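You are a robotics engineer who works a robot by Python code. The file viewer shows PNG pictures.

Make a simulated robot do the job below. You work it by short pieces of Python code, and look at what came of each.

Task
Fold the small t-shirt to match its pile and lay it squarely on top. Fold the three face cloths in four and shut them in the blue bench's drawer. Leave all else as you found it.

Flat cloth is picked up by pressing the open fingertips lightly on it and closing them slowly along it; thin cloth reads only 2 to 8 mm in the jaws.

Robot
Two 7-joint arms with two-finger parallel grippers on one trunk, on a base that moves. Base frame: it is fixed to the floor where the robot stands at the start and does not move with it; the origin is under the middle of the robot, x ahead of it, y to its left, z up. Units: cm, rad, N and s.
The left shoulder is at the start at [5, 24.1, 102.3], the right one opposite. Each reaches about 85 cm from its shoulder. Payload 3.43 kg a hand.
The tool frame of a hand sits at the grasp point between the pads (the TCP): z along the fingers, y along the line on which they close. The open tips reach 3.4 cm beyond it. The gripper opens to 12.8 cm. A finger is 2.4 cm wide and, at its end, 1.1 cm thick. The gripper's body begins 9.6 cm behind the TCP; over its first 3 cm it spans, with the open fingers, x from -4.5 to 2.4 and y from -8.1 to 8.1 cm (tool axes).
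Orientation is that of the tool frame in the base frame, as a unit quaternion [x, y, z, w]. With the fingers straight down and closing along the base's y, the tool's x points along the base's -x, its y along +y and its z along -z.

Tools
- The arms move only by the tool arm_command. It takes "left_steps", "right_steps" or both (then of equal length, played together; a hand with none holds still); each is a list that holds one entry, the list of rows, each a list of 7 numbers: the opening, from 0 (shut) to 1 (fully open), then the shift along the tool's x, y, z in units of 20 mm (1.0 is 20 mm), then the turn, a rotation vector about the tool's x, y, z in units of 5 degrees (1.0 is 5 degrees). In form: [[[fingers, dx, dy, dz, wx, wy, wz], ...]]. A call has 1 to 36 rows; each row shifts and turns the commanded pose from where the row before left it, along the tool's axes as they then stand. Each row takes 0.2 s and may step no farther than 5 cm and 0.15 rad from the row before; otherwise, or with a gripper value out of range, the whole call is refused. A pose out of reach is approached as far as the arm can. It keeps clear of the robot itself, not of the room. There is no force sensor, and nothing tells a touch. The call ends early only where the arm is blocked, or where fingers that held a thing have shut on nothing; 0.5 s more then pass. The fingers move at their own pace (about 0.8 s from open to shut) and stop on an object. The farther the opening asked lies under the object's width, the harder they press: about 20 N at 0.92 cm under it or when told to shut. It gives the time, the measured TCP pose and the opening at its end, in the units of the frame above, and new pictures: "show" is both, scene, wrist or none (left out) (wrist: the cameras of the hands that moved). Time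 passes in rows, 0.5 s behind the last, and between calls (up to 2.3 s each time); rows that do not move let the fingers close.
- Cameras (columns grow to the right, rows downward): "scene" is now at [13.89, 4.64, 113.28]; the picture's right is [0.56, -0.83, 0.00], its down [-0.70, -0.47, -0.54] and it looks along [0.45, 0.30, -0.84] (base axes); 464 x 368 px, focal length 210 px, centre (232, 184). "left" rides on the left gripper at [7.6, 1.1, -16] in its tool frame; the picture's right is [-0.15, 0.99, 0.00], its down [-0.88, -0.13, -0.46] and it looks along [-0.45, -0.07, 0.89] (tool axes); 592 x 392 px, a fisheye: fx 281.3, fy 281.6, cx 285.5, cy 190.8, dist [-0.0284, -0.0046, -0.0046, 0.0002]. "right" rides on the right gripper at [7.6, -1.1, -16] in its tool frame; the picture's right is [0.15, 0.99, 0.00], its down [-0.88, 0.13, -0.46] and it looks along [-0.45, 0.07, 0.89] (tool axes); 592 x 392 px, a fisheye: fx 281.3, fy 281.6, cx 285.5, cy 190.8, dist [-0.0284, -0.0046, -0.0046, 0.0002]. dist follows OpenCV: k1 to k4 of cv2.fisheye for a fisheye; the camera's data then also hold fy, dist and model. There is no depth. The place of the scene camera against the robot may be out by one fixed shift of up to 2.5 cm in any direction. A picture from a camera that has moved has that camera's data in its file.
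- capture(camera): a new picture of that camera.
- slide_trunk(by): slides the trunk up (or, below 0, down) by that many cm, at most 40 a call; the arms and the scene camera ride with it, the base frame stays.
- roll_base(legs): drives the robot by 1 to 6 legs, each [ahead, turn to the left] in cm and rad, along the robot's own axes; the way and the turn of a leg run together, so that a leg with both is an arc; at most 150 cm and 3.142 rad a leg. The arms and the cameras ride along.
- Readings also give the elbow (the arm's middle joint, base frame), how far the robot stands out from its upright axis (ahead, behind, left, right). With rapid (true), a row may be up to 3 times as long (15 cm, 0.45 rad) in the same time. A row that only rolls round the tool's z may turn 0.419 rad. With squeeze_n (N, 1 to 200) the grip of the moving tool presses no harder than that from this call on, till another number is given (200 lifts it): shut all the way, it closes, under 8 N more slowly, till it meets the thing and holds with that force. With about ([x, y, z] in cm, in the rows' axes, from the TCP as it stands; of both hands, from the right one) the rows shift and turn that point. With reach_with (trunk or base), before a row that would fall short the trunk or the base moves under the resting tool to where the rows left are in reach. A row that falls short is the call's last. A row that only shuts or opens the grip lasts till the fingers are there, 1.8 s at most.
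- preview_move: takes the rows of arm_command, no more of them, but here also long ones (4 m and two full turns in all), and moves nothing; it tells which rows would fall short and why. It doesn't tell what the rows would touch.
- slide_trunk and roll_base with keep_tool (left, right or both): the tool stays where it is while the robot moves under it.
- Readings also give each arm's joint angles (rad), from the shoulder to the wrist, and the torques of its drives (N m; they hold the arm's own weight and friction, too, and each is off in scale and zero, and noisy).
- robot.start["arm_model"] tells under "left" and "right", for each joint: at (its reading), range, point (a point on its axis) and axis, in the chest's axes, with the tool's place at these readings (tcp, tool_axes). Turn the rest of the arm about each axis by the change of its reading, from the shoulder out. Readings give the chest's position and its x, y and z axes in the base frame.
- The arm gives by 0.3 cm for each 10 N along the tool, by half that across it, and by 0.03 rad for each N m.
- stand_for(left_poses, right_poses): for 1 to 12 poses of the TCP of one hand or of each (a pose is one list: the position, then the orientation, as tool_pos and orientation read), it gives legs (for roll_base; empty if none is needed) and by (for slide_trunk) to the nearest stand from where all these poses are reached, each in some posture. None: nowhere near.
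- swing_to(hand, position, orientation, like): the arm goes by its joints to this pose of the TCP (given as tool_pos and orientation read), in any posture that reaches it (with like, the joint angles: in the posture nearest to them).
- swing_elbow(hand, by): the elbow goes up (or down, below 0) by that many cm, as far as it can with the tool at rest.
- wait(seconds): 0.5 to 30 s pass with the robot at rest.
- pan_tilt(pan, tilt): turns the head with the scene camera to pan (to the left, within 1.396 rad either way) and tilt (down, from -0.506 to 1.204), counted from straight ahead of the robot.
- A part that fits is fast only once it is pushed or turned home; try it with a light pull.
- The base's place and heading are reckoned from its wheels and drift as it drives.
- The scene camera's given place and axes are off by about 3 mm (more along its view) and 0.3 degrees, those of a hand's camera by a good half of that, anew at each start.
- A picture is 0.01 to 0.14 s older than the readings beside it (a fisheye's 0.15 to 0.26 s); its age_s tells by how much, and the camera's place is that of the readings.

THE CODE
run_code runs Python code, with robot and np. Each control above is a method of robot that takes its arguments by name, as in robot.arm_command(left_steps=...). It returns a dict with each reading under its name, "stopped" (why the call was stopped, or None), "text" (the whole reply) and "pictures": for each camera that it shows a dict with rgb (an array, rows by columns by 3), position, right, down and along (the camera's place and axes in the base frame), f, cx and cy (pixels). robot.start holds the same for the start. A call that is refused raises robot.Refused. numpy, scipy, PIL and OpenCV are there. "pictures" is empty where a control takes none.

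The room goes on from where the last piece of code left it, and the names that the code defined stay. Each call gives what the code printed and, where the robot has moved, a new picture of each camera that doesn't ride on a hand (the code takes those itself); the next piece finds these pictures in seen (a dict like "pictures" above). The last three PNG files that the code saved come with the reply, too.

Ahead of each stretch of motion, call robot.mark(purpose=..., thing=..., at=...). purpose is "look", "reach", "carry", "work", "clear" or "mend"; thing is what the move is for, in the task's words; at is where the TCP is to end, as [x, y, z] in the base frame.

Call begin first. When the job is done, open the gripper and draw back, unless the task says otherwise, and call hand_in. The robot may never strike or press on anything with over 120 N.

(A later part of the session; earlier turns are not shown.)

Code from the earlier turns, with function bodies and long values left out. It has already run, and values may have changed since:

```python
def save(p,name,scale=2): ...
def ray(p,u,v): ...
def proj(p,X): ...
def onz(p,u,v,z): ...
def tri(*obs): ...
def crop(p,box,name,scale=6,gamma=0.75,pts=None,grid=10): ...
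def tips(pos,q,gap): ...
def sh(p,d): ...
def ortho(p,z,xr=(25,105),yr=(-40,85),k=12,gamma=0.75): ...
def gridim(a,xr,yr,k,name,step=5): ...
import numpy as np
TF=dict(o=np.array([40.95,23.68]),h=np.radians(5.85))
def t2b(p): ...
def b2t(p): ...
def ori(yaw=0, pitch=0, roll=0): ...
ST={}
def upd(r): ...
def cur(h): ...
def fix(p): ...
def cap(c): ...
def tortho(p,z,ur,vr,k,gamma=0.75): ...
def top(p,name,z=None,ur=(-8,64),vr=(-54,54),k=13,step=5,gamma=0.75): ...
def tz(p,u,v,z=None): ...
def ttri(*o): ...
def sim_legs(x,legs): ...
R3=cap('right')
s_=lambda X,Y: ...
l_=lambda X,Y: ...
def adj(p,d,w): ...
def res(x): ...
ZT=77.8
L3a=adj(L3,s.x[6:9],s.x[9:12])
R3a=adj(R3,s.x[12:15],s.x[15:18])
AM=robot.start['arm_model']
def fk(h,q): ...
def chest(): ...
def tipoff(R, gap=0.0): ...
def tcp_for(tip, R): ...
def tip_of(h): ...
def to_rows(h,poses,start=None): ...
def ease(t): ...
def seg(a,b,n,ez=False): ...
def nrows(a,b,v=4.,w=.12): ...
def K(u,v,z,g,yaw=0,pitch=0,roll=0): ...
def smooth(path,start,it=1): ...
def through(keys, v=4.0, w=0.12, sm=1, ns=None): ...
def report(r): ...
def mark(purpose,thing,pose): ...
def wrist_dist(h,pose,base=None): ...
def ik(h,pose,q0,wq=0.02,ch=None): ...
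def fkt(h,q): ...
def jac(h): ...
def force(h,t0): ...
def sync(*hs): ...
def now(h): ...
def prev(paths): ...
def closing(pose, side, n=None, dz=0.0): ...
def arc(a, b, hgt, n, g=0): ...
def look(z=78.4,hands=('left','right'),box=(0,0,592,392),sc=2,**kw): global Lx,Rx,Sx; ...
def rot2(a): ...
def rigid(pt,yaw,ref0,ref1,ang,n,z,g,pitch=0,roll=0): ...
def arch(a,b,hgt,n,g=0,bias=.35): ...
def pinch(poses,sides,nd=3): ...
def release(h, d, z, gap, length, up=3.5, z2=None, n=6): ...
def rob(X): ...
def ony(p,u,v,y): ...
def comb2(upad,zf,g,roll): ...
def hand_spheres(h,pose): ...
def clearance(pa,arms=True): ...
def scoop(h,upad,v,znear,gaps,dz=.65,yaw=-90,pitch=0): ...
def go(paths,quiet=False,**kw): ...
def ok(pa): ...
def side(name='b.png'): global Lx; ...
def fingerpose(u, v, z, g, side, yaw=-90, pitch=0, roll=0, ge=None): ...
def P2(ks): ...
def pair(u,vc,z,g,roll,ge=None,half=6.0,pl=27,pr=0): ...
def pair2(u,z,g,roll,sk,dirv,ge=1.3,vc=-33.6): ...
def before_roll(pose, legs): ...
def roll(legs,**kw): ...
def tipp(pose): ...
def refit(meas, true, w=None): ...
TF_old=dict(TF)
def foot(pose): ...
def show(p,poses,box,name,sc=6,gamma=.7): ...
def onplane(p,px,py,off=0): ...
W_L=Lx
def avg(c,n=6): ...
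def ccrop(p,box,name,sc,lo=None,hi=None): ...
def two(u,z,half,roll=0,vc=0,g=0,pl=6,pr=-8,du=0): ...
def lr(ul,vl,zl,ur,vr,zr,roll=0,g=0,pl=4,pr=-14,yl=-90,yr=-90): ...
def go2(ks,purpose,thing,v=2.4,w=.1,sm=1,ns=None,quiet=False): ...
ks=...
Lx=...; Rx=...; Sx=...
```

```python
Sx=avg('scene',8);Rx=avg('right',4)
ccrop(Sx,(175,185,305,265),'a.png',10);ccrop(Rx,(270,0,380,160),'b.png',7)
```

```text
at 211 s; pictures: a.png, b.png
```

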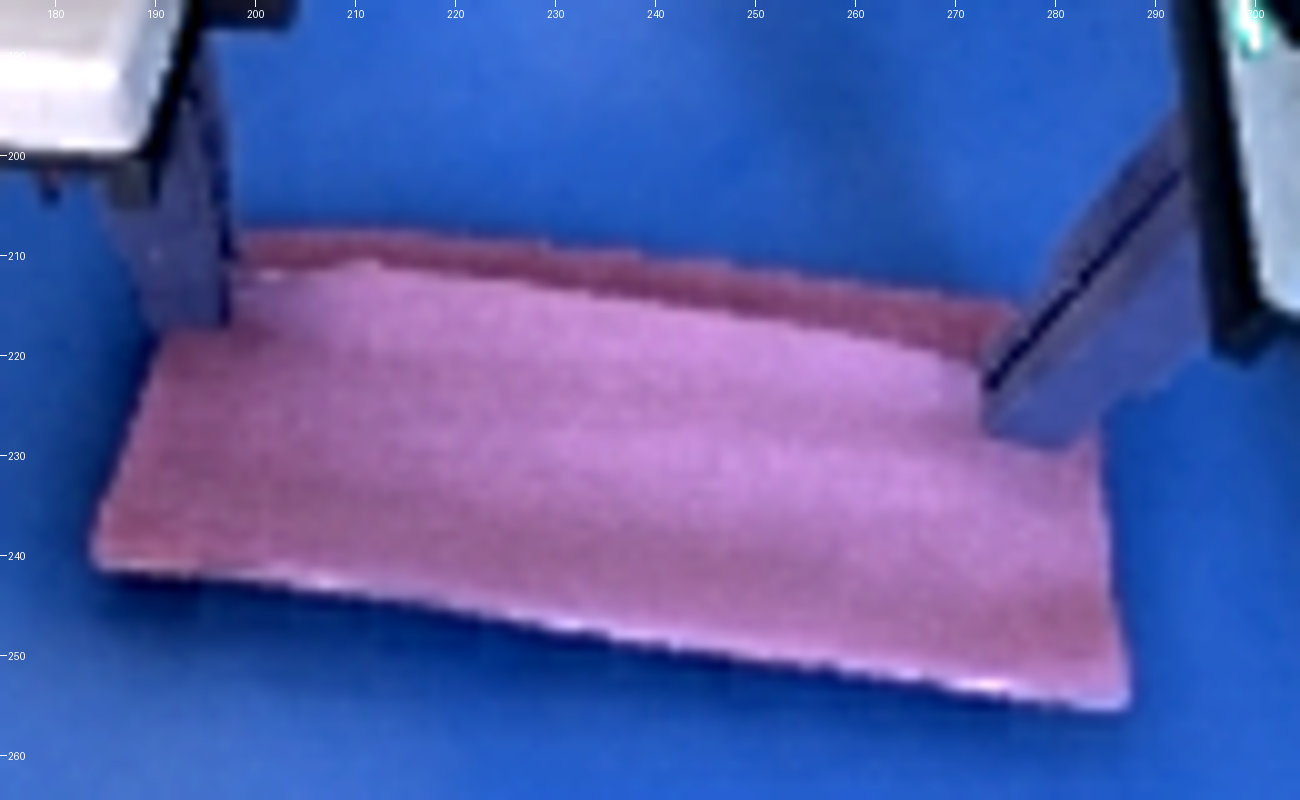

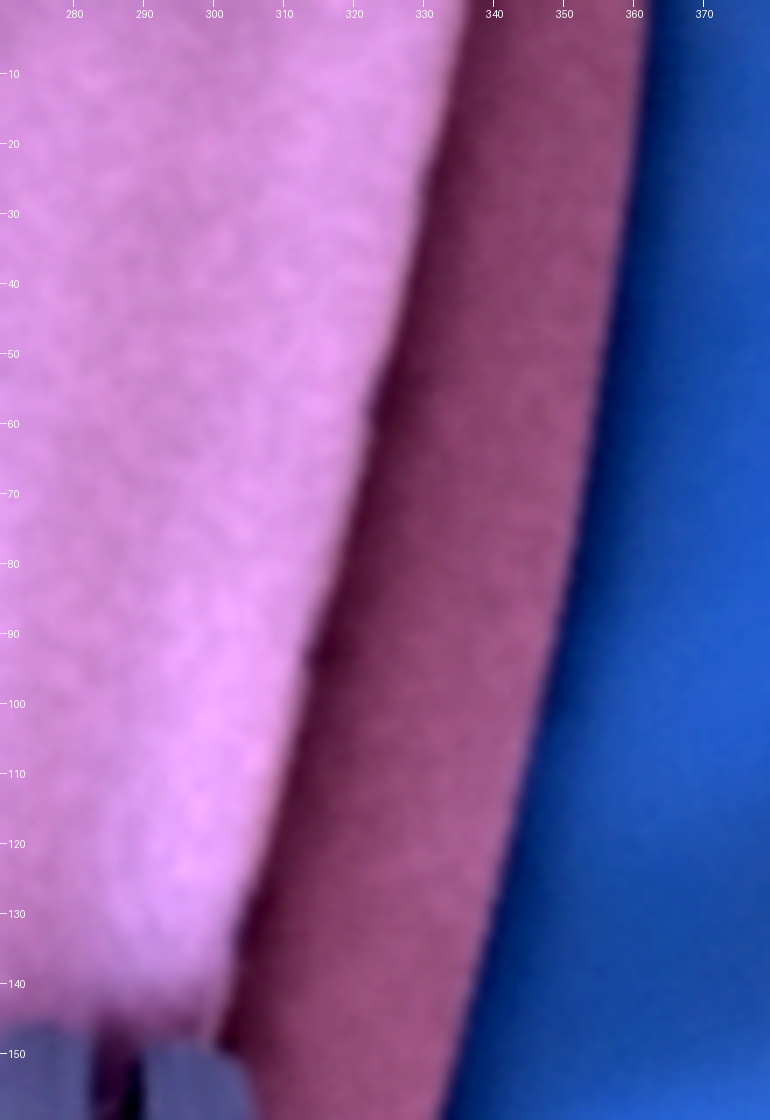

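```python
ks=[lr(24.2,11.45,2.6,22.5,-11.8,2.6,14,pl=0,pr=-16),lr(24.3,11.5,4.0,22.7,-11.85,4.0,38,pl=0,pr=-16)]
if go2(ks,"mend","pink face cloth",v=1.5,w=.13,sm=0):
    Sx=avg('scene',3);Lx=cap('left');Rx=avg('right',2)
    ccrop(Sx,(165,175,315,275),'a.png',8);crop(Lx,(150,60,450,260),'b.png',4,0.7);ccrop(Rx,(150,0,450,240),'c.png',4)
```

```text
6 rows, clearance 13.4
every row is in reach
t=213.2 stopped=None
 left tip [24.27 11.45  3.98] gap 0.40 q [1.02, 0.76, -1.47, 2.14, 0.43, -1.42, -0.15] elbow [-0.0, 40.0, 105.0] tq [11.0, 1.0, 6.4, 1.3, -0.7, -0.1, -0.0]
 right tip [ 22.73 -11.79   4.01] gap 0.34 q [1.35, 0.76, -1.88, 2.16, -2.7, 1.02, 0.13] elbow [3.0, -48.0, 112.0] tq [10.0, 1.9, 6.5, 1.0, -0.6, 0.1, -0.0] 
 chest [-25.6  -3.6 117.3]
 err left [-0.03 -0.04 -0.02] 0.003
 err right [0.02 0.06 0.01] 0.004
at 214 s; pictures: scene, a.png, b.png, c.png
```

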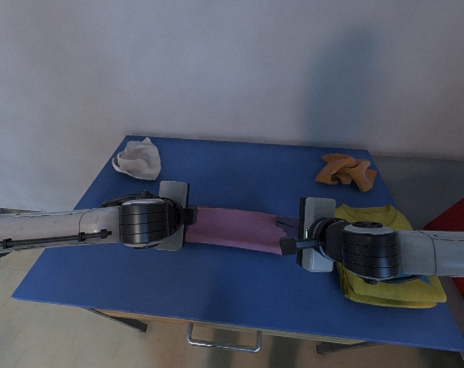

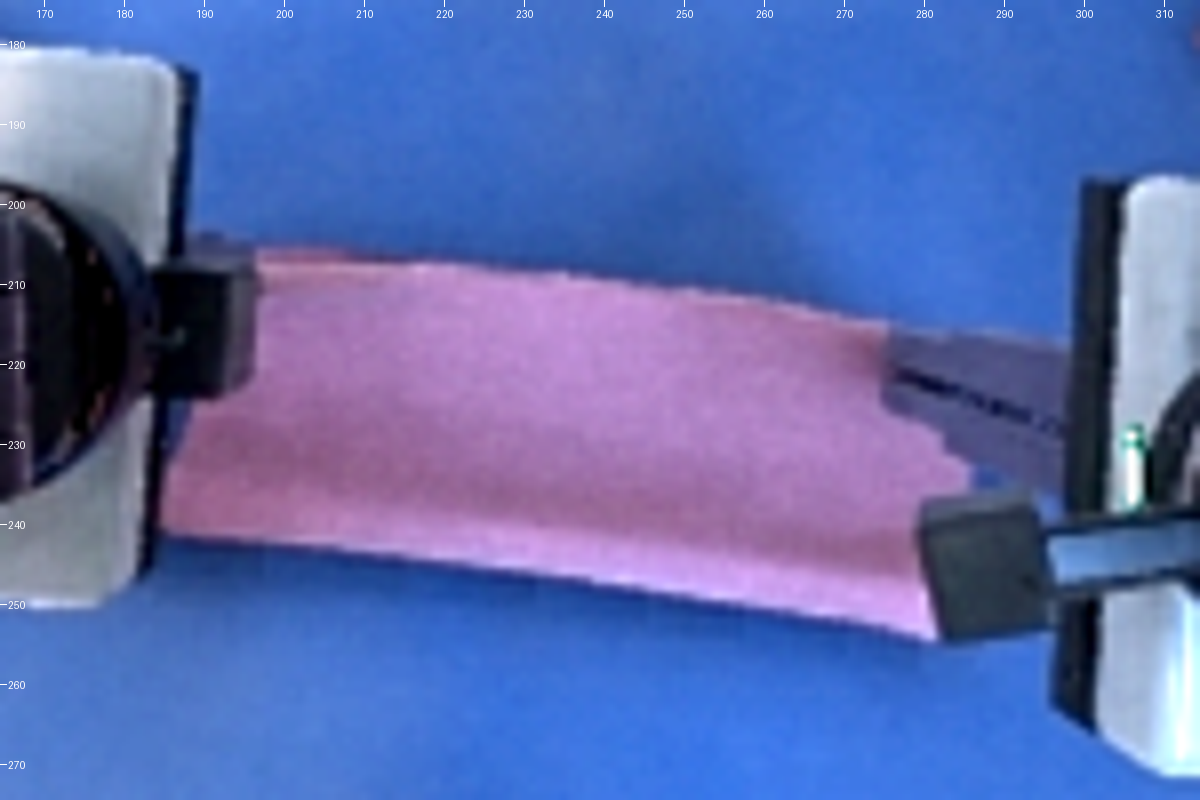

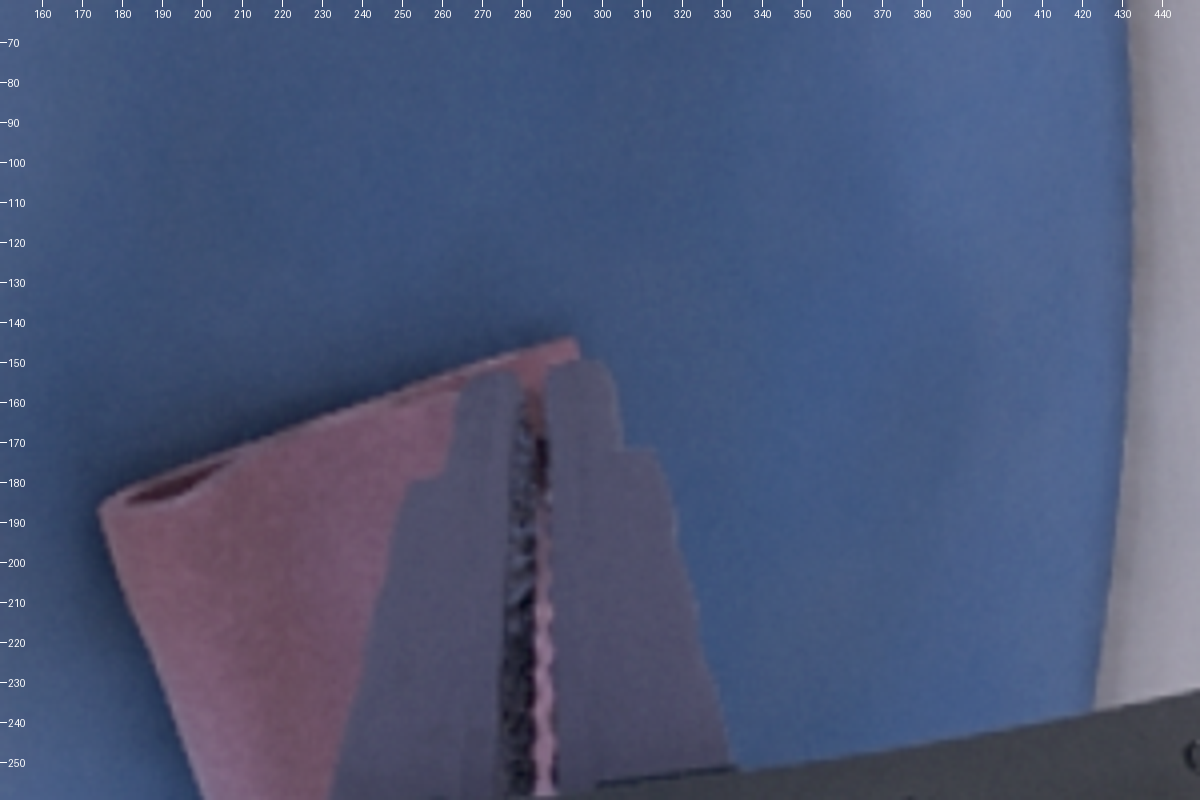

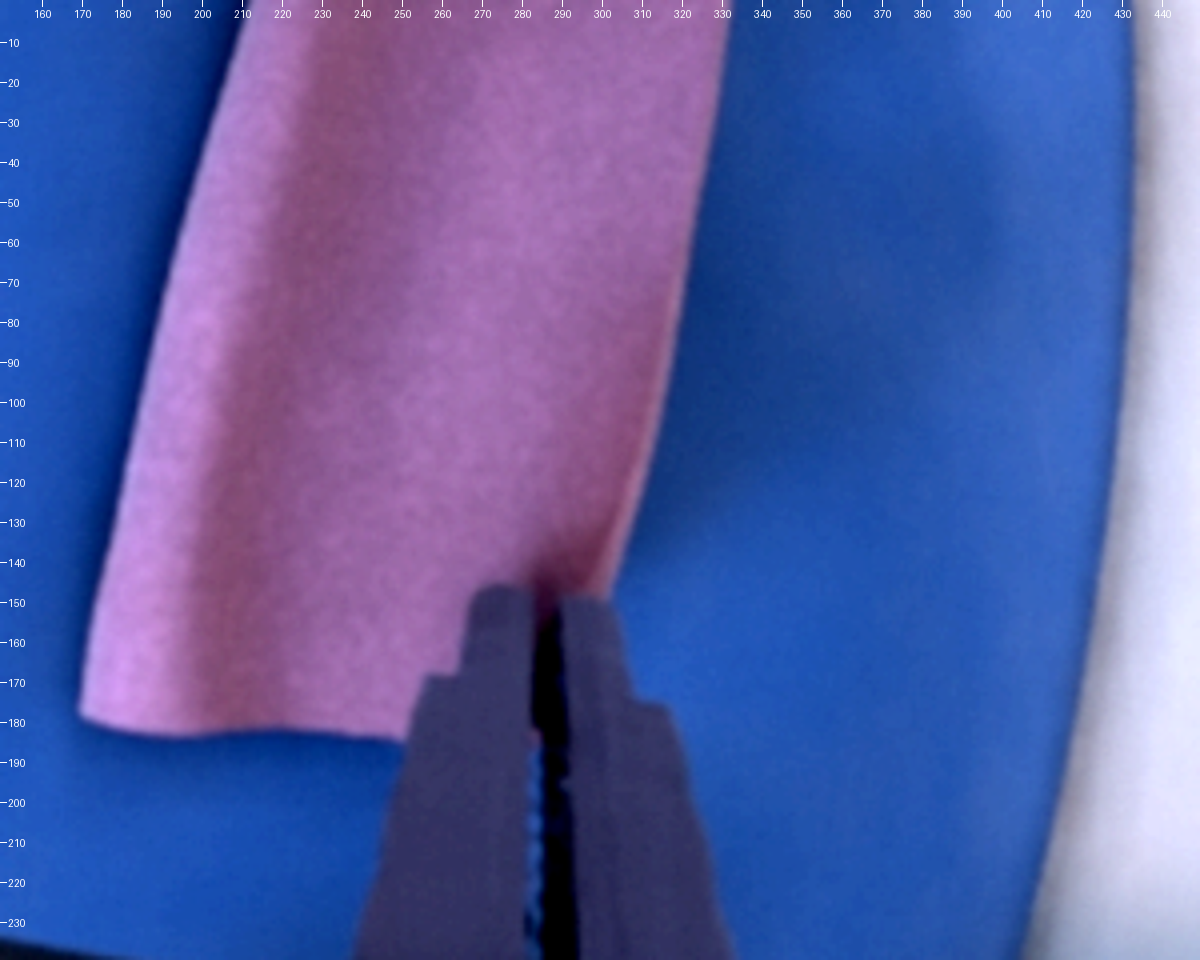

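```python
def opening(h,u,v,z,g,side,yaw,pitch,roll0,roll1,n=4):
    # the finger on `side` stays with its pad at (u,v); the other one slides away
    return [fingerpose(u,v,z,0.4+(g-0.4)*i/n,side,yaw,pitch,roll0+(roll1-roll0)*min(1,1.5*i/n)) for i in range(1,n+1)]
kl=[K(25.1,11.45,2.8,0,-90,0,30),fingerpose(24.8,11.4,.95,0,-1,-90,0,14,ge=.4)]
kr=[K(23.9,-11.8,2.8,0,-90,-16,30),fingerpose(23.6,-11.8,.95,0,-1,-90,-16,14,ge=.4)]
pa=through({'left':kl,'right':kr},v=1.2,w=.12,sm=0)
pa['left']+=opening('left',24.8,11.4,.95,3.0,-1,-90,0,14,0)
pa['right']+=opening('right',23.6,-11.8,.95,3.0,-1,-90,-16,14,0)
if ok(pa):
    mark("work","pink face cloth",pa['left'][-1]);go(pa)
    Sx=avg('scene',3);Lx=cap('left');Rx=avg('right',2)
    top(Sx,'a.png',ZT+0.8,(8,34),(-20,20),24,2);crop(Lx,(150,60,450,260),'b.png',4,0.7);ccrop(Rx,(150,0,450,240),'c.png',4)
```

```text
every row is in reach
t=215.9 stopped=None
 left tip [26.29 11.31  1.01] gap 3.01 q [1.19, 0.49, -1.36, 1.4, 1.24, -1.54, -0.69] elbow [6.0, 33.0, 107.0] tq [14.5, 0.0, 6.1, 1.2, -0.2, 0.3, 0.1]
 right tip [ 25.17 -11.79   1.01] gap 2.97 q [1.46, 0.52, -1.8, 1.46, -1.45, 1.05, -0.69] elbow [7.0, -42.0, 114.0] tq [13.6, 0.8, 6.6, -0.5, -0.0, -0.5, 0.0] 
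 chest [-25.6  -3.6 117.4]
 err left [ 0.01 -0.08  0.06] 0.005
 err right [0.06 0.01 0.06] 0.004
at 216 s; pictures: scene, a.png, b.png, c.png
```

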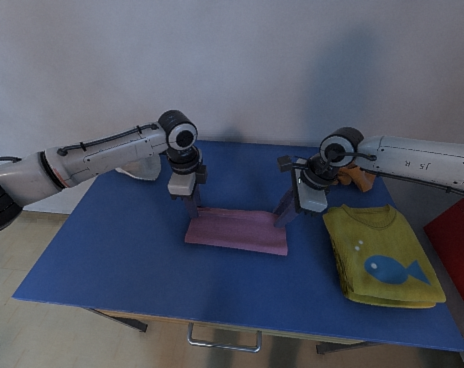

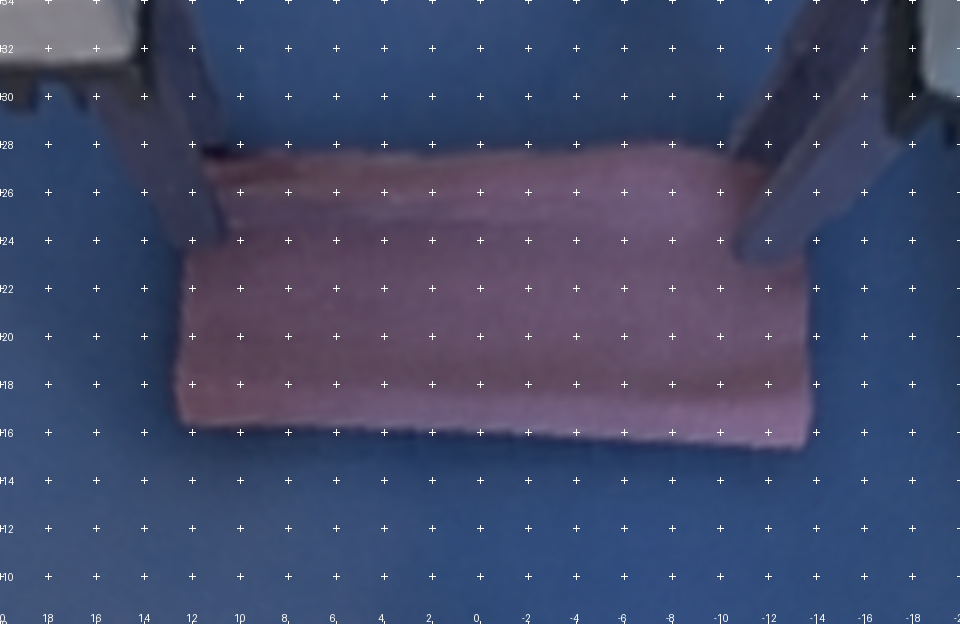

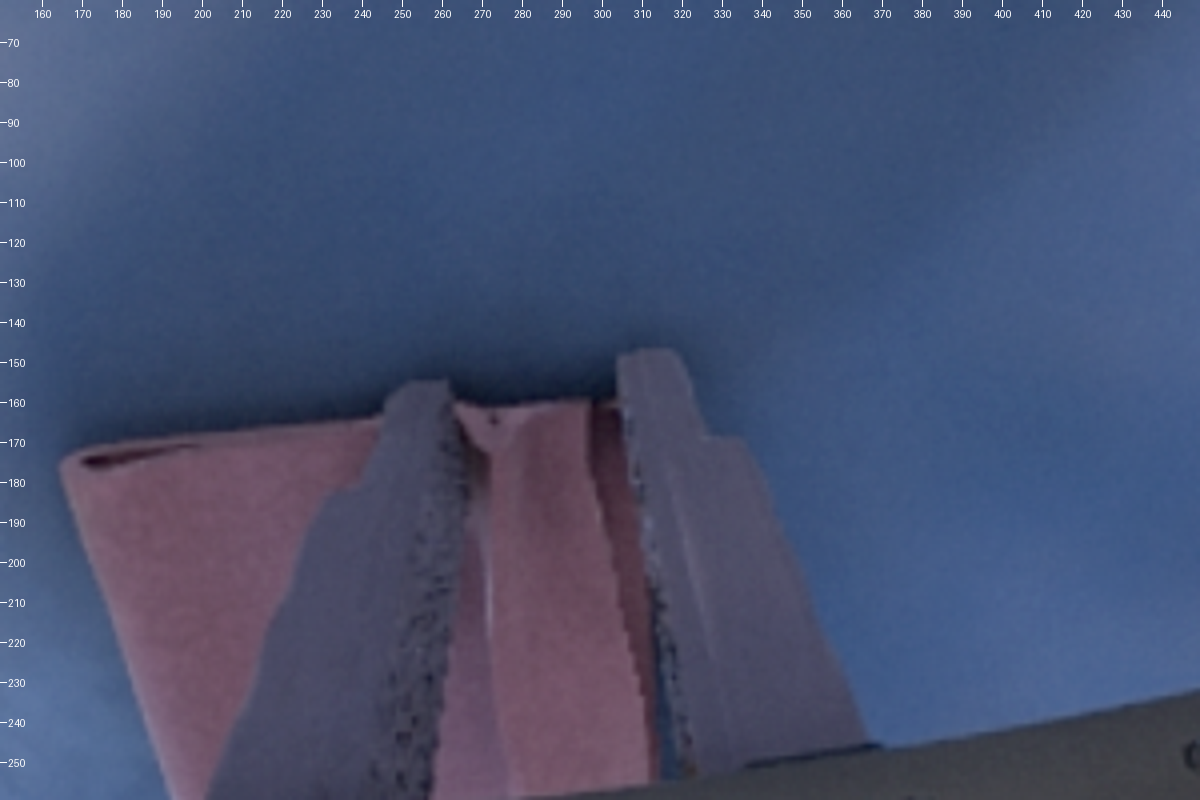

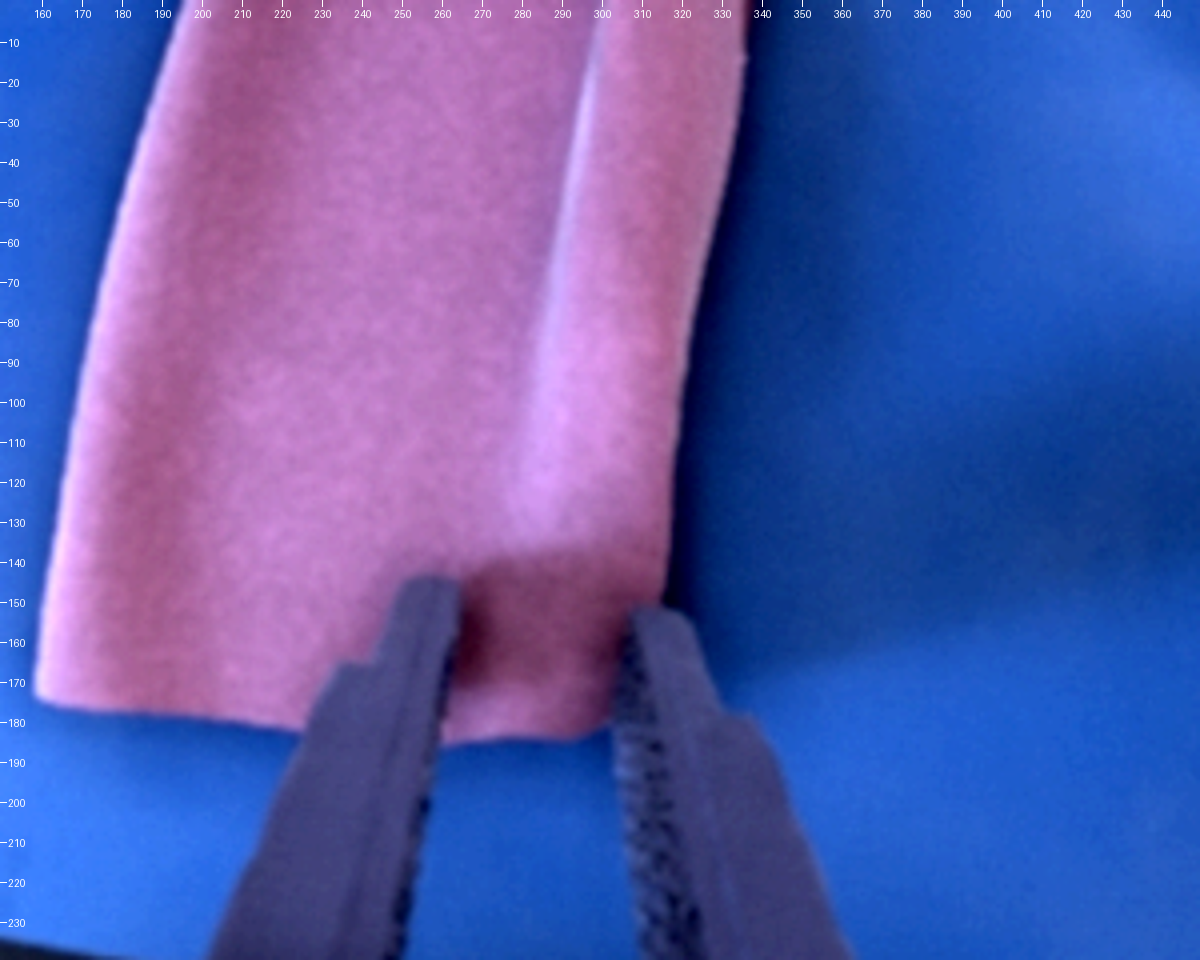

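```python
print(ST['stands out'],ST["left joints allow a turn about the tool's z of"],ST["right joints allow a turn about the tool's z of"])
print(AM['left']['range'],AM['right']['range'])
def T(u,v,z,g,yaw=0,pitch=0,roll=0): return (t2b([u,v,z]),ori(yaw,pitch,roll),g)
ub=b2t(ST['chest position'])[0]
for x,ro in((16,0),(16,-20),(20,0),(13,-20)):
    pa=through({'right':[K(10,-8,10,3,-90,-10,0),T(ub+x+8,-4,85,3,-90,-10,0),T(ub+x,-4,72,3,-90,-10,ro)]},v=4,sm=0)
    print(x,ro,end=' ');prev(pa)
crop(W_L,(0,40,200,392),'a.png',3,0.7)
crop(L3a,(0,0,220,130),'b.png',5,0.7)
```

```text
[58.0, 28.0, 44.0, 45.0] [2.269, -4.014] [4.014, -2.269]
[[-1.15192, 2.96706], [-0.40143, 2.56563], [-2.56563, 2.56563], [0.03491, 2.51327], [-2.86234, 2.86234], [-2.00713, 2.00713], [-3.00197, 3.00197]] [[-1.15192, 2.96706], [-0.40143, 2.56563], [-2.56563, 2.56563], [0.03491, 2.51327], [-2.86234, 2.86234], [-2.00713, 2.00713], [-3.00197, 3.00197]]
16 0 right hand would fall short: row 11, 12, 13 (row 11: the arm would meet the robot's body; short by 0.5 cm and 0.0 rad; no clear posture reaches the last pose from here; it does with the base -10.0 cm ahead and 0.0 to the left; it does with the tool turned by [-0.035, 0.262, 0.052] rad about the base axes; with reach_with the robot looks for a place from which the rows are in reach)
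16 -20 every row is in reach
20 0 every row is in reach
13 -20 right hand would fall short: row 11, 12, 13, 14 (row 11: the arm would meet the robot's body; short by 1.3 cm and 0.035 rad; no clear posture reaches the last pose from here; it does with the base -10.0 cm ahead and 0.0 to the left; with reach_with the robot looks for a place from which the rows are in reach)
at 216 s; pictures: scene, a.png, b.png
```

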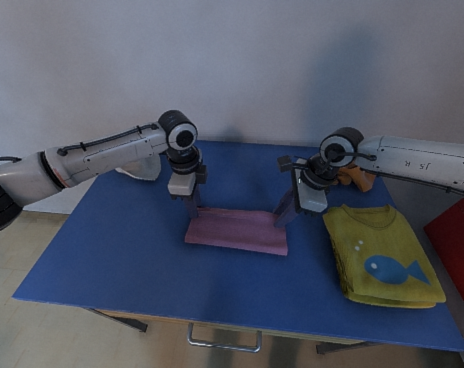

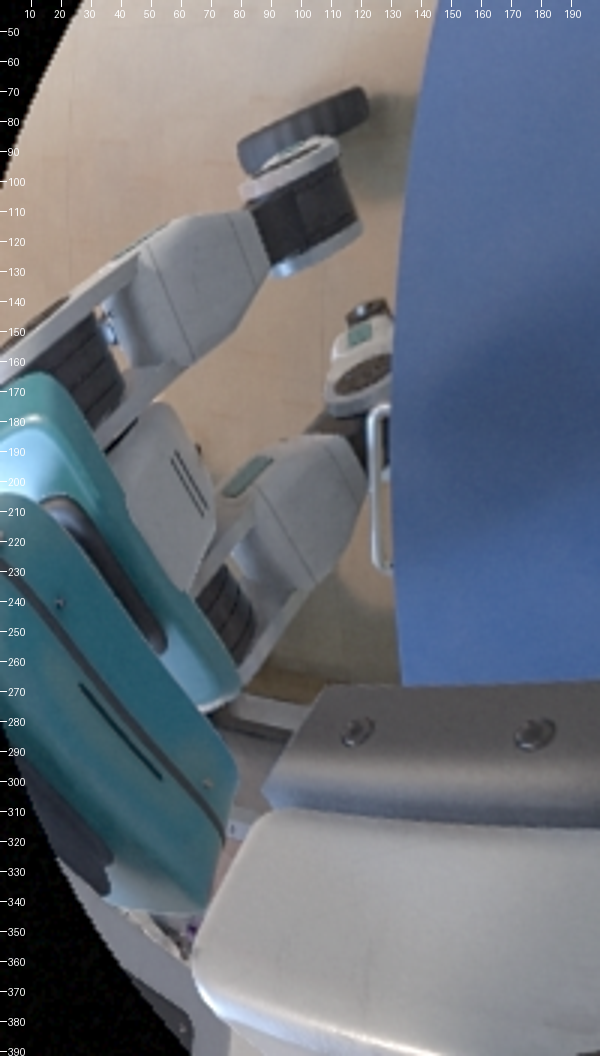

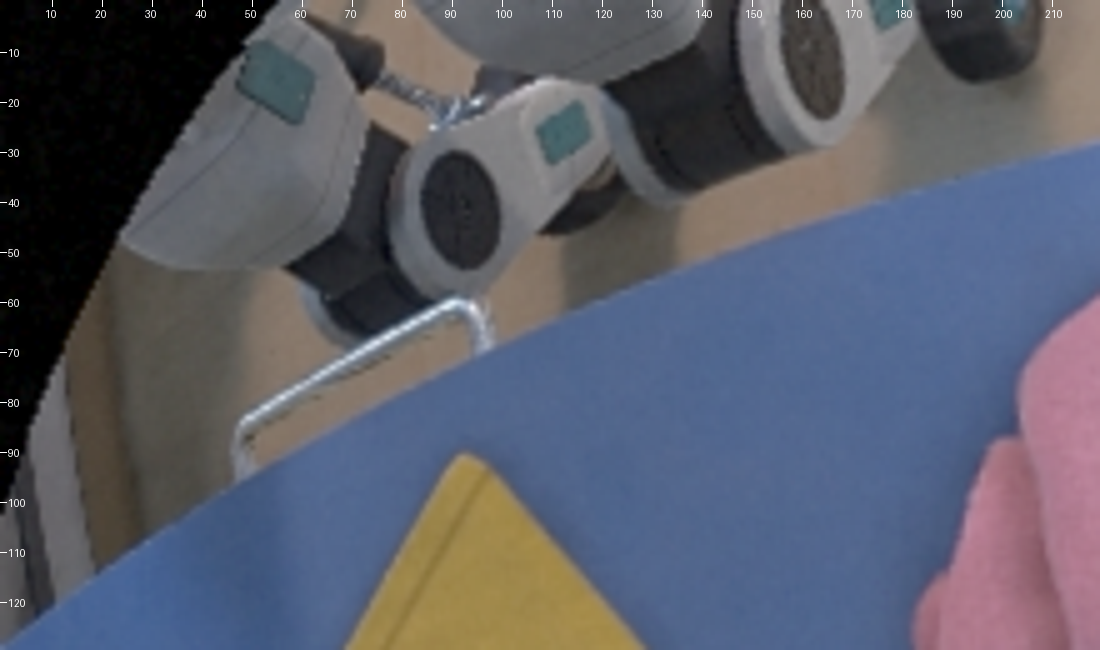

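```python
TFn=dict(TF);TF.update(TF_old)
for nm,p in(('a.png',R3a),('b.png',R3)):
    print(b2t(p['position']).round(1))
    im=tortho(p,ZT+1,(32,62),(-50,-18),28,1.0).astype(float)
    im=np.clip(im/np.percentile(im,99)*255,0,255).astype(np.uint8)
    gridim(im,(32,62),(-50,-18),28,nm,2)
TF.update(TFn)
```

```text
[  3.8  -5.2 118.7]
[  3.6  -5.3 118.7]
at 216 s; pictures: a.png, b.png
```

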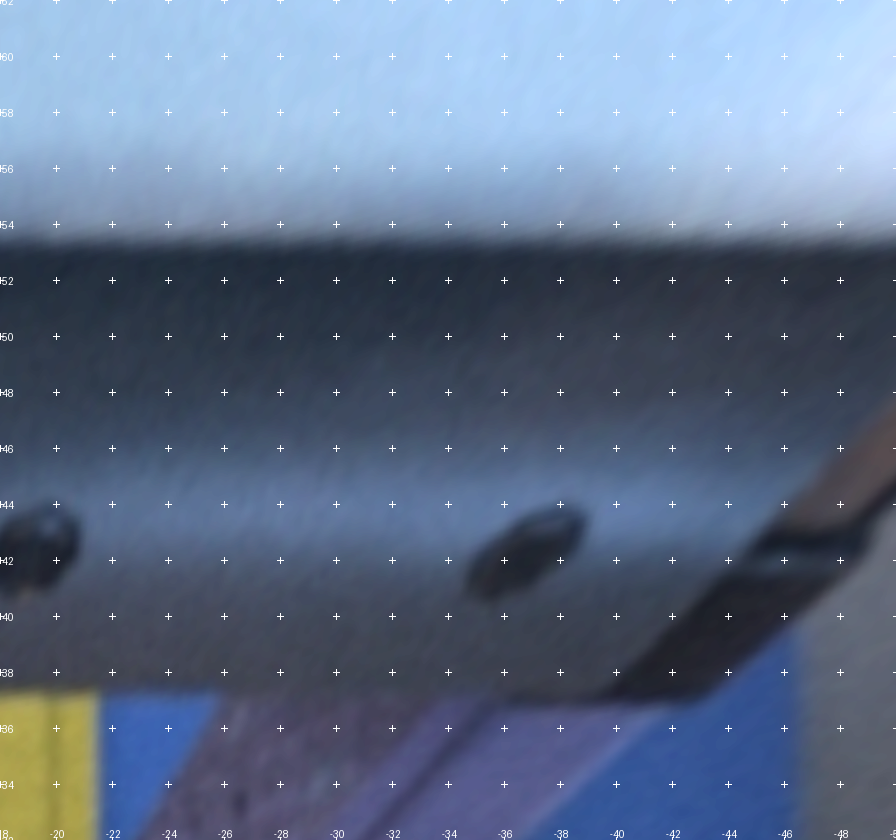

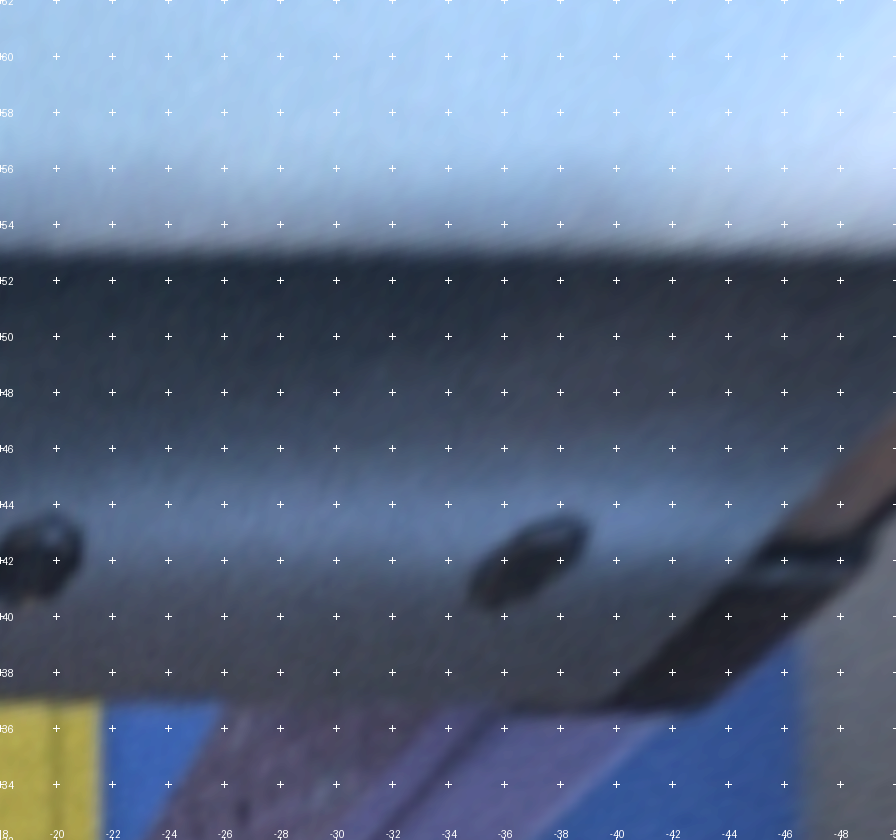

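```python
l=[K(27.5,11.35,1.15,3.0,-90),K(28.9,11.35,1.25,3.0,-90),K(29.5,10.5,4.5,3.6,-86),K(25,4,8,6,-45),K(21,-0.9,6.5,7,-2)]
r0=now('right')
r=[r0,r0,K(26,-12,4.5,3.2,-92,-16),K(32,-18,10,4,-135,-22),K(39.5,-25,10,4,-180,-28)]
pa=through({'left':l,'right':r},v=3.0,w=.14,sm=1,ns=[1,1,2,0,0])
print(len(pa['left']),clearance(pa).min())
if ok(pa):
    mark("clear","pink face cloth",pa['left'][3]);go({h:pa[h][:4] for h in pa},True)
    mark("reach","pink and orange face cloths",pa['left'][-1]);go({h:pa[h][4:] for h in pa})
    Sx=avg('scene',3);Lx=avg('left',2);Rx=avg('right',3)
    top(Sx,'a.png',ZT+0.8,(8,34),(-20,20),24,2);crop(Lx,(0,0,592,392),'b.png',2,0.7);ccrop(Rx,(150,0,480,240),'c.png',4)
```

```text
16 8.6
every row is in reach
t=220.1 stopped=None
 left tip [20.96 -0.94  6.45] gap 7.00 q [1.16, 0.22, -1.23, 1.5, 1.15, -1.78, 1.14] elbow [8.0, 26.0, 106.0] tq [13.6, -1.6, 6.2, 2.1, -0.0, 0.2, 0.0]
 right tip [ 39.55 -25.03  10.  ] gap 3.87 q [1.66, 0.64, -1.88, 1.48, -1.89, 1.01, 0.98] elbow [5.0, -45.0, 119.0] tq [14.0, 0.6, 6.7, -0.6, -0.5, -0.4, -0.1] 
 chest [-25.6  -3.6 117.5]
 err left [-0.02 -0.04 -0.05] 0.004
 err right [ 0.04 -0.03  0.  ] 0.006
at 220 s; pictures: scene, a.png, b.png, c.png
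```

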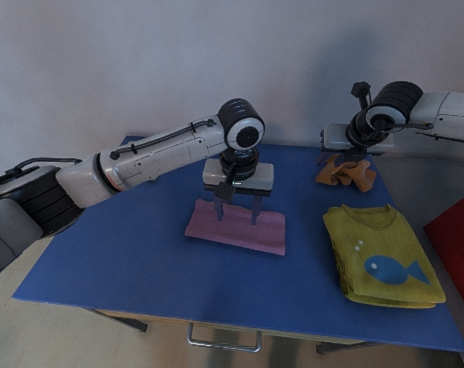

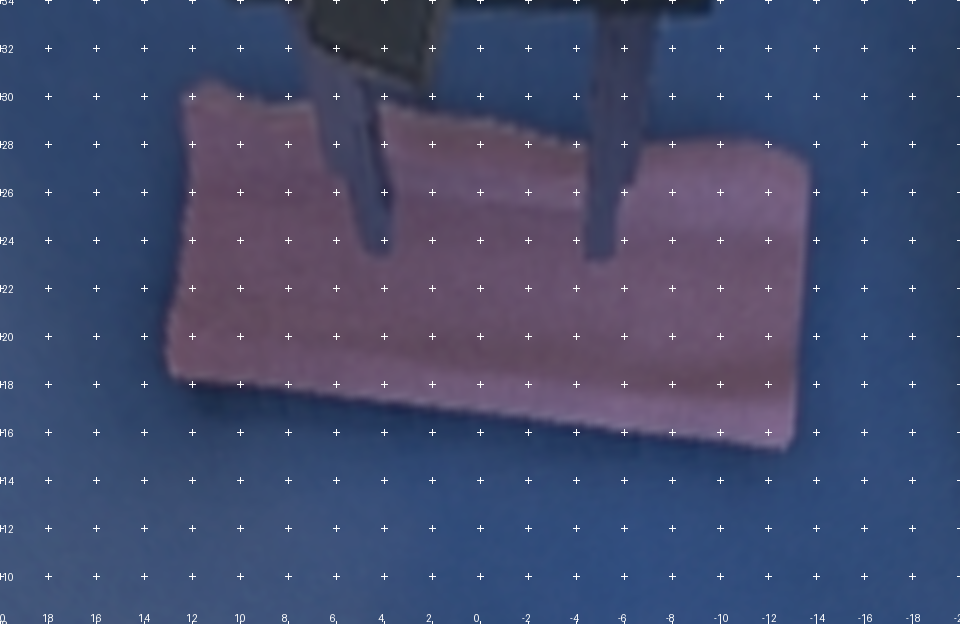

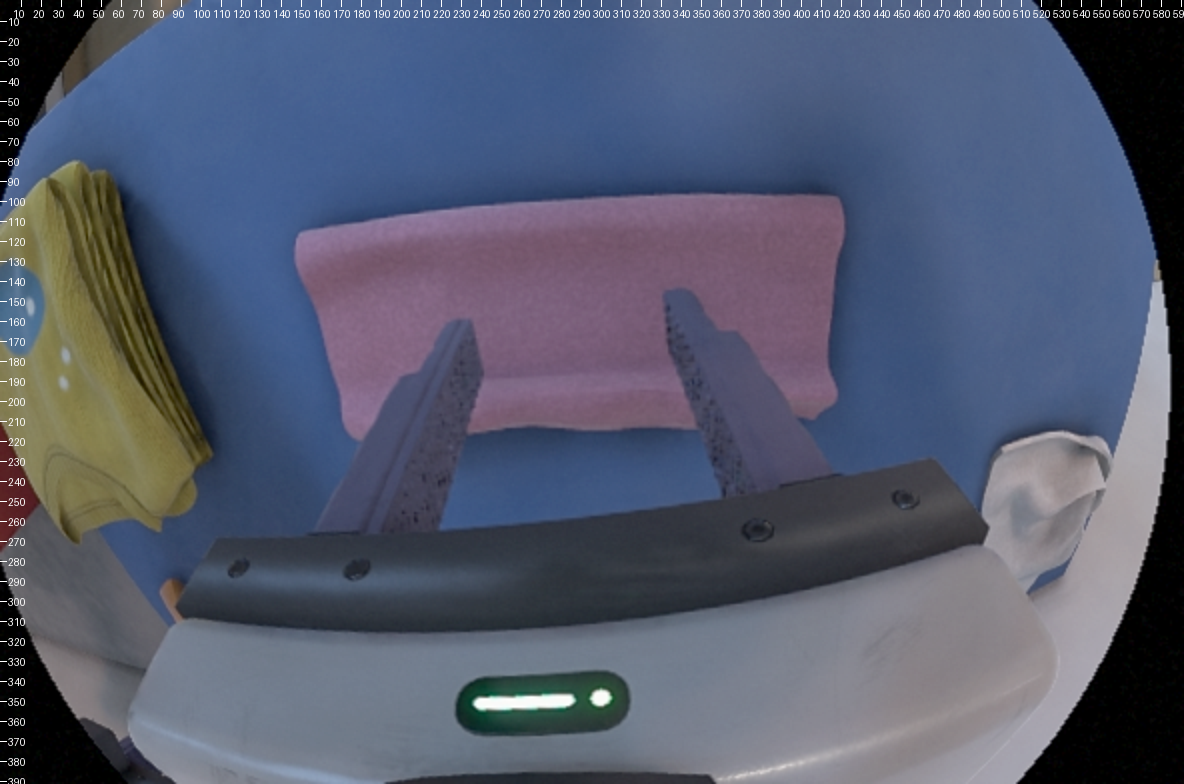

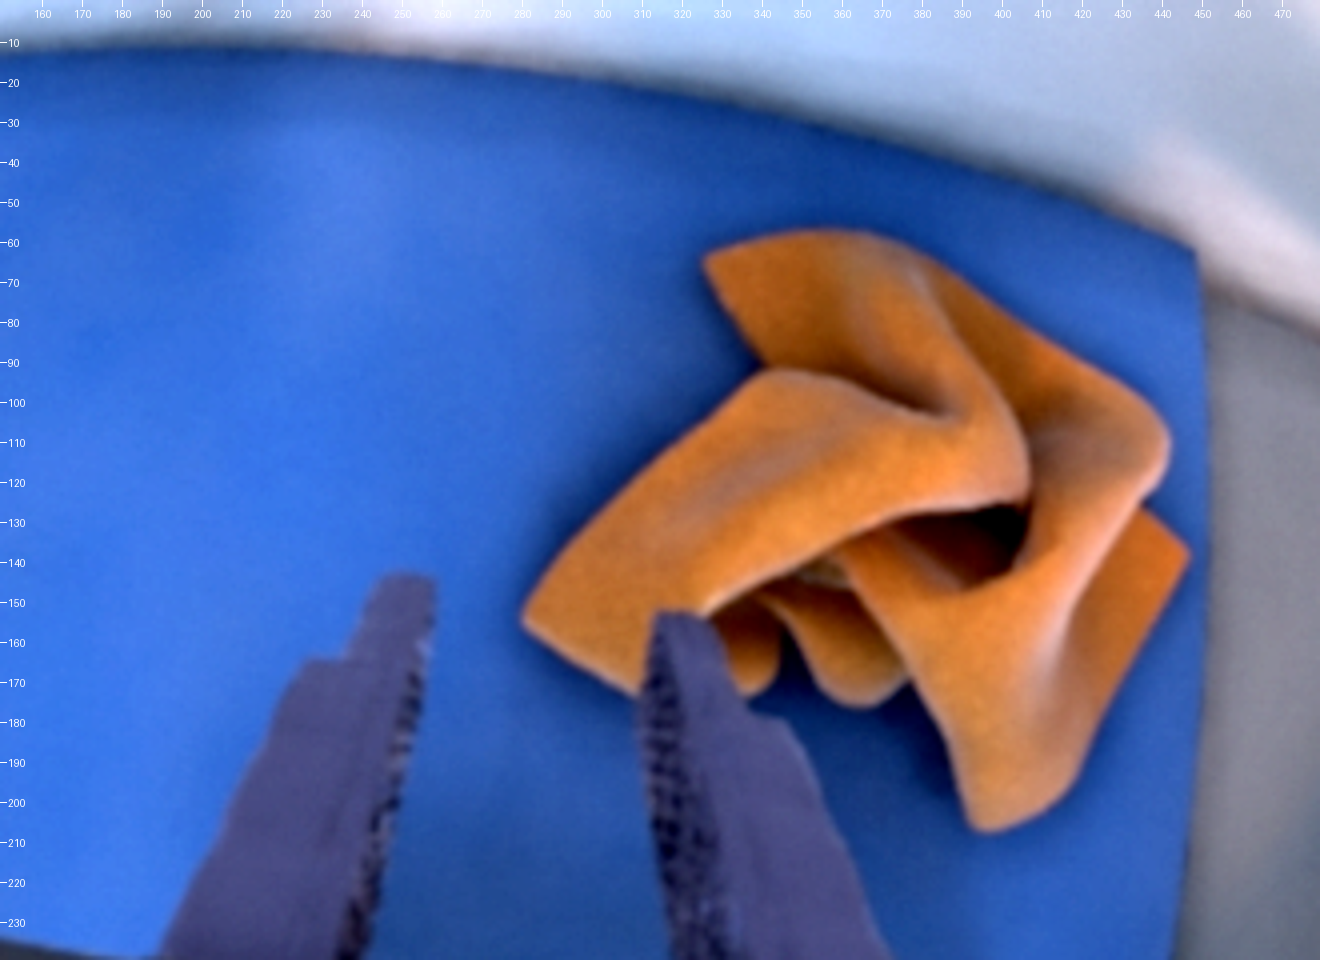

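```python
top(Lx,'a.png',ZT+1.0,(10,34),(-18,18),26,2)
im=tortho(Rx,ZT+.6,(32,60),(-50,-18),28,1.0).astype(float);gridim(np.clip(im/np.percentile(im,99)*255,0,255).astype(np.uint8),(32,60),(-50,-18),28,'b.png',2)
print(tz(Rx,280,154,ZT+.6),tz(Rx,326,64,ZT+.6),tz(Rx,447,138,ZT+.6),ttri((Rx,280,154),(Sx,315.5,181)))
```

```text
[ 41.73 -24.85  78.4 ] [ 53.61 -28.9   78.4 ] [ 47.46 -46.37  78.4 ] (array([ 41.8 , -24.83,  78.02]), [0.04, 0.04])
at 220 s; pictures: a.png, b.png
```

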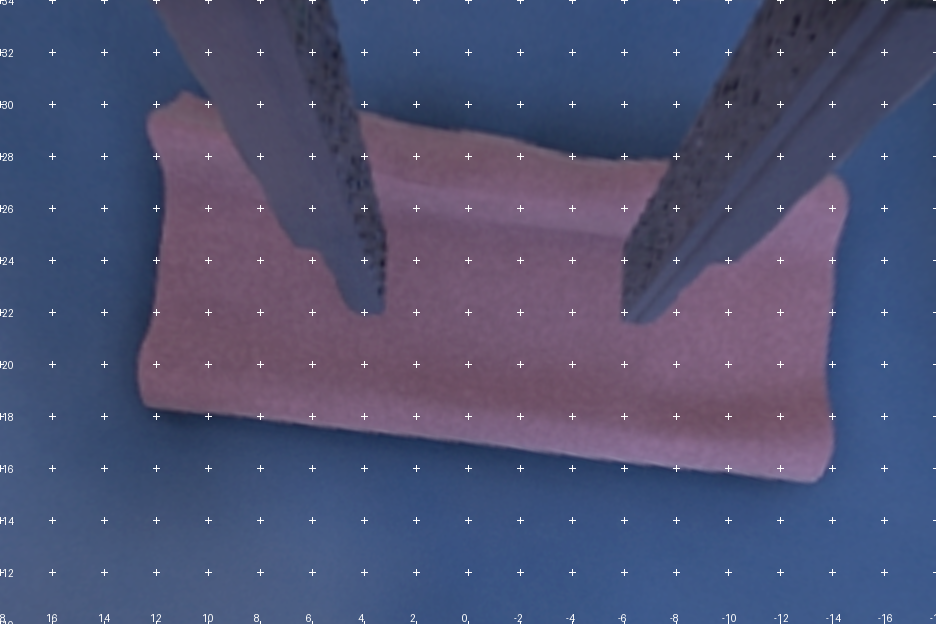

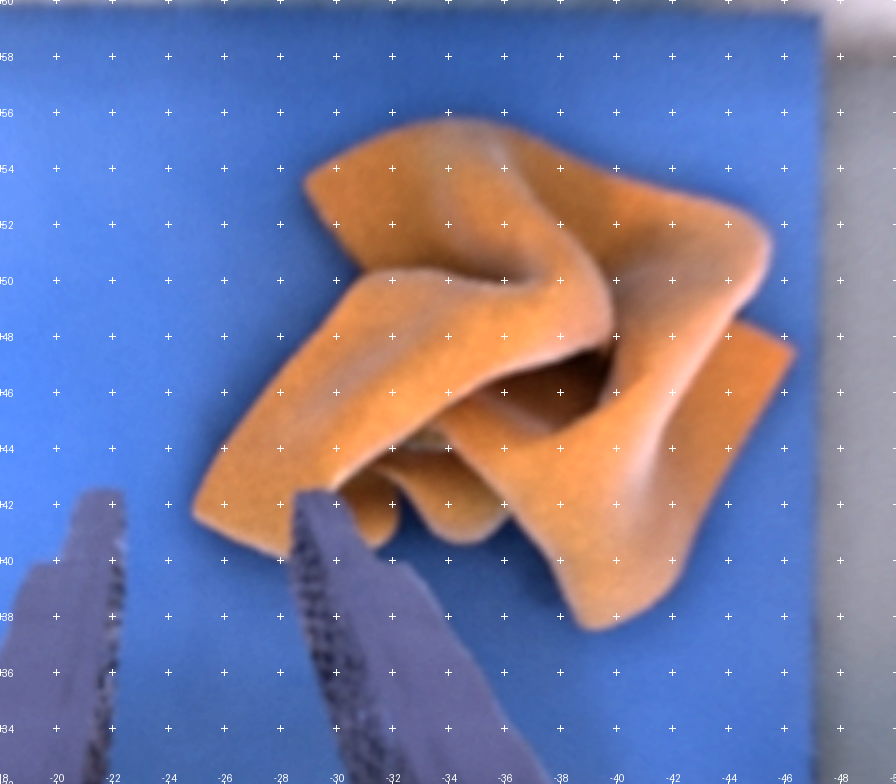

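```python
gl=K(22.2,-0.95,.68,7,-6.4);gr=K(43.1,-26.9,.38,0.9,-180,-28)
pa=through({'left':[K(22.2,-0.95,2.2,7,-6.4),gl],'right':[K(42.6,-26.7,2.6,1.0,-180,-28),gr]},v=2.8,w=.1,sm=0,ns=[0,2])
cl=closing(gl,0,n=8)
print(clearance(pa).min(),len(cl))
if ok(pa):
    mark("reach","pink and orange face cloths",gl);go(pa)
    mark("work","pink face cloth",gl);go({'left':cl})
    Sx=avg('scene',3);Lx=avg('left',2);Rx=avg('right',2)
    top(Sx,'a.png',ZT+0.8,(8,34),(-20,20),24,2);crop(Lx,(100,40,480,260),'b.png',3,0.7);ccrop(Rx,(180,0,510,240),'c.png',3)
```

```text
9.4 11
every row is in reach
t=221.6 stopped=None
 left tip [22.17 -1.    0.93] gap 6.99 q [1.1, 0.2, -1.28, 1.39, 1.08, -1.66, 0.99] elbow [7.0, 25.0, 104.0] tq [11.3, -1.5, 4.6, 1.8, 0.1, 0.4, 0.1]
 right tip [ 43.12 -26.88   0.86] gap 0.93 q [1.46, 0.53, -1.89, 1.17, -1.91, 0.83, 0.86] elbow [7.0, -42.0, 114.0] tq [11.6, 1.1, 4.1, -1.1, -0.1, -0.1, 0.0] 
 chest [-25.7  -3.6 117.5]
 err left [-0.03 -0.06  0.25] 0.003
 err right [-0.01  0.03  0.47] 0.009
t=225.5 stopped=None
 left tip [22.15 -1.05  0.97] gap 1.15 q [1.1, 0.21, -1.28, 1.4, 1.08, -1.65, 0.99] elbow [7.0, 25.0, 104.0] tq [10.9, -0.9, 4.7, 1.7, 0.0, 0.0, 0.1]
 right tip [ 43.12 -26.89   0.87] gap 0.93 q [1.46, 0.53, -1.89, 1.17, -1.91, 0.83, 0.86] elbow [7.0, -42.0, 114.0] tq [11.5, 0.9, 4.2, -1.3, -0.1, -0.1, 0.0] 
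 chest [-25.7  -3.6 117.5]
 err left [-0.06 -0.09  0.3 ] 0.01
at 226 s; pictures: scene, a.png, b.png, c.png
```

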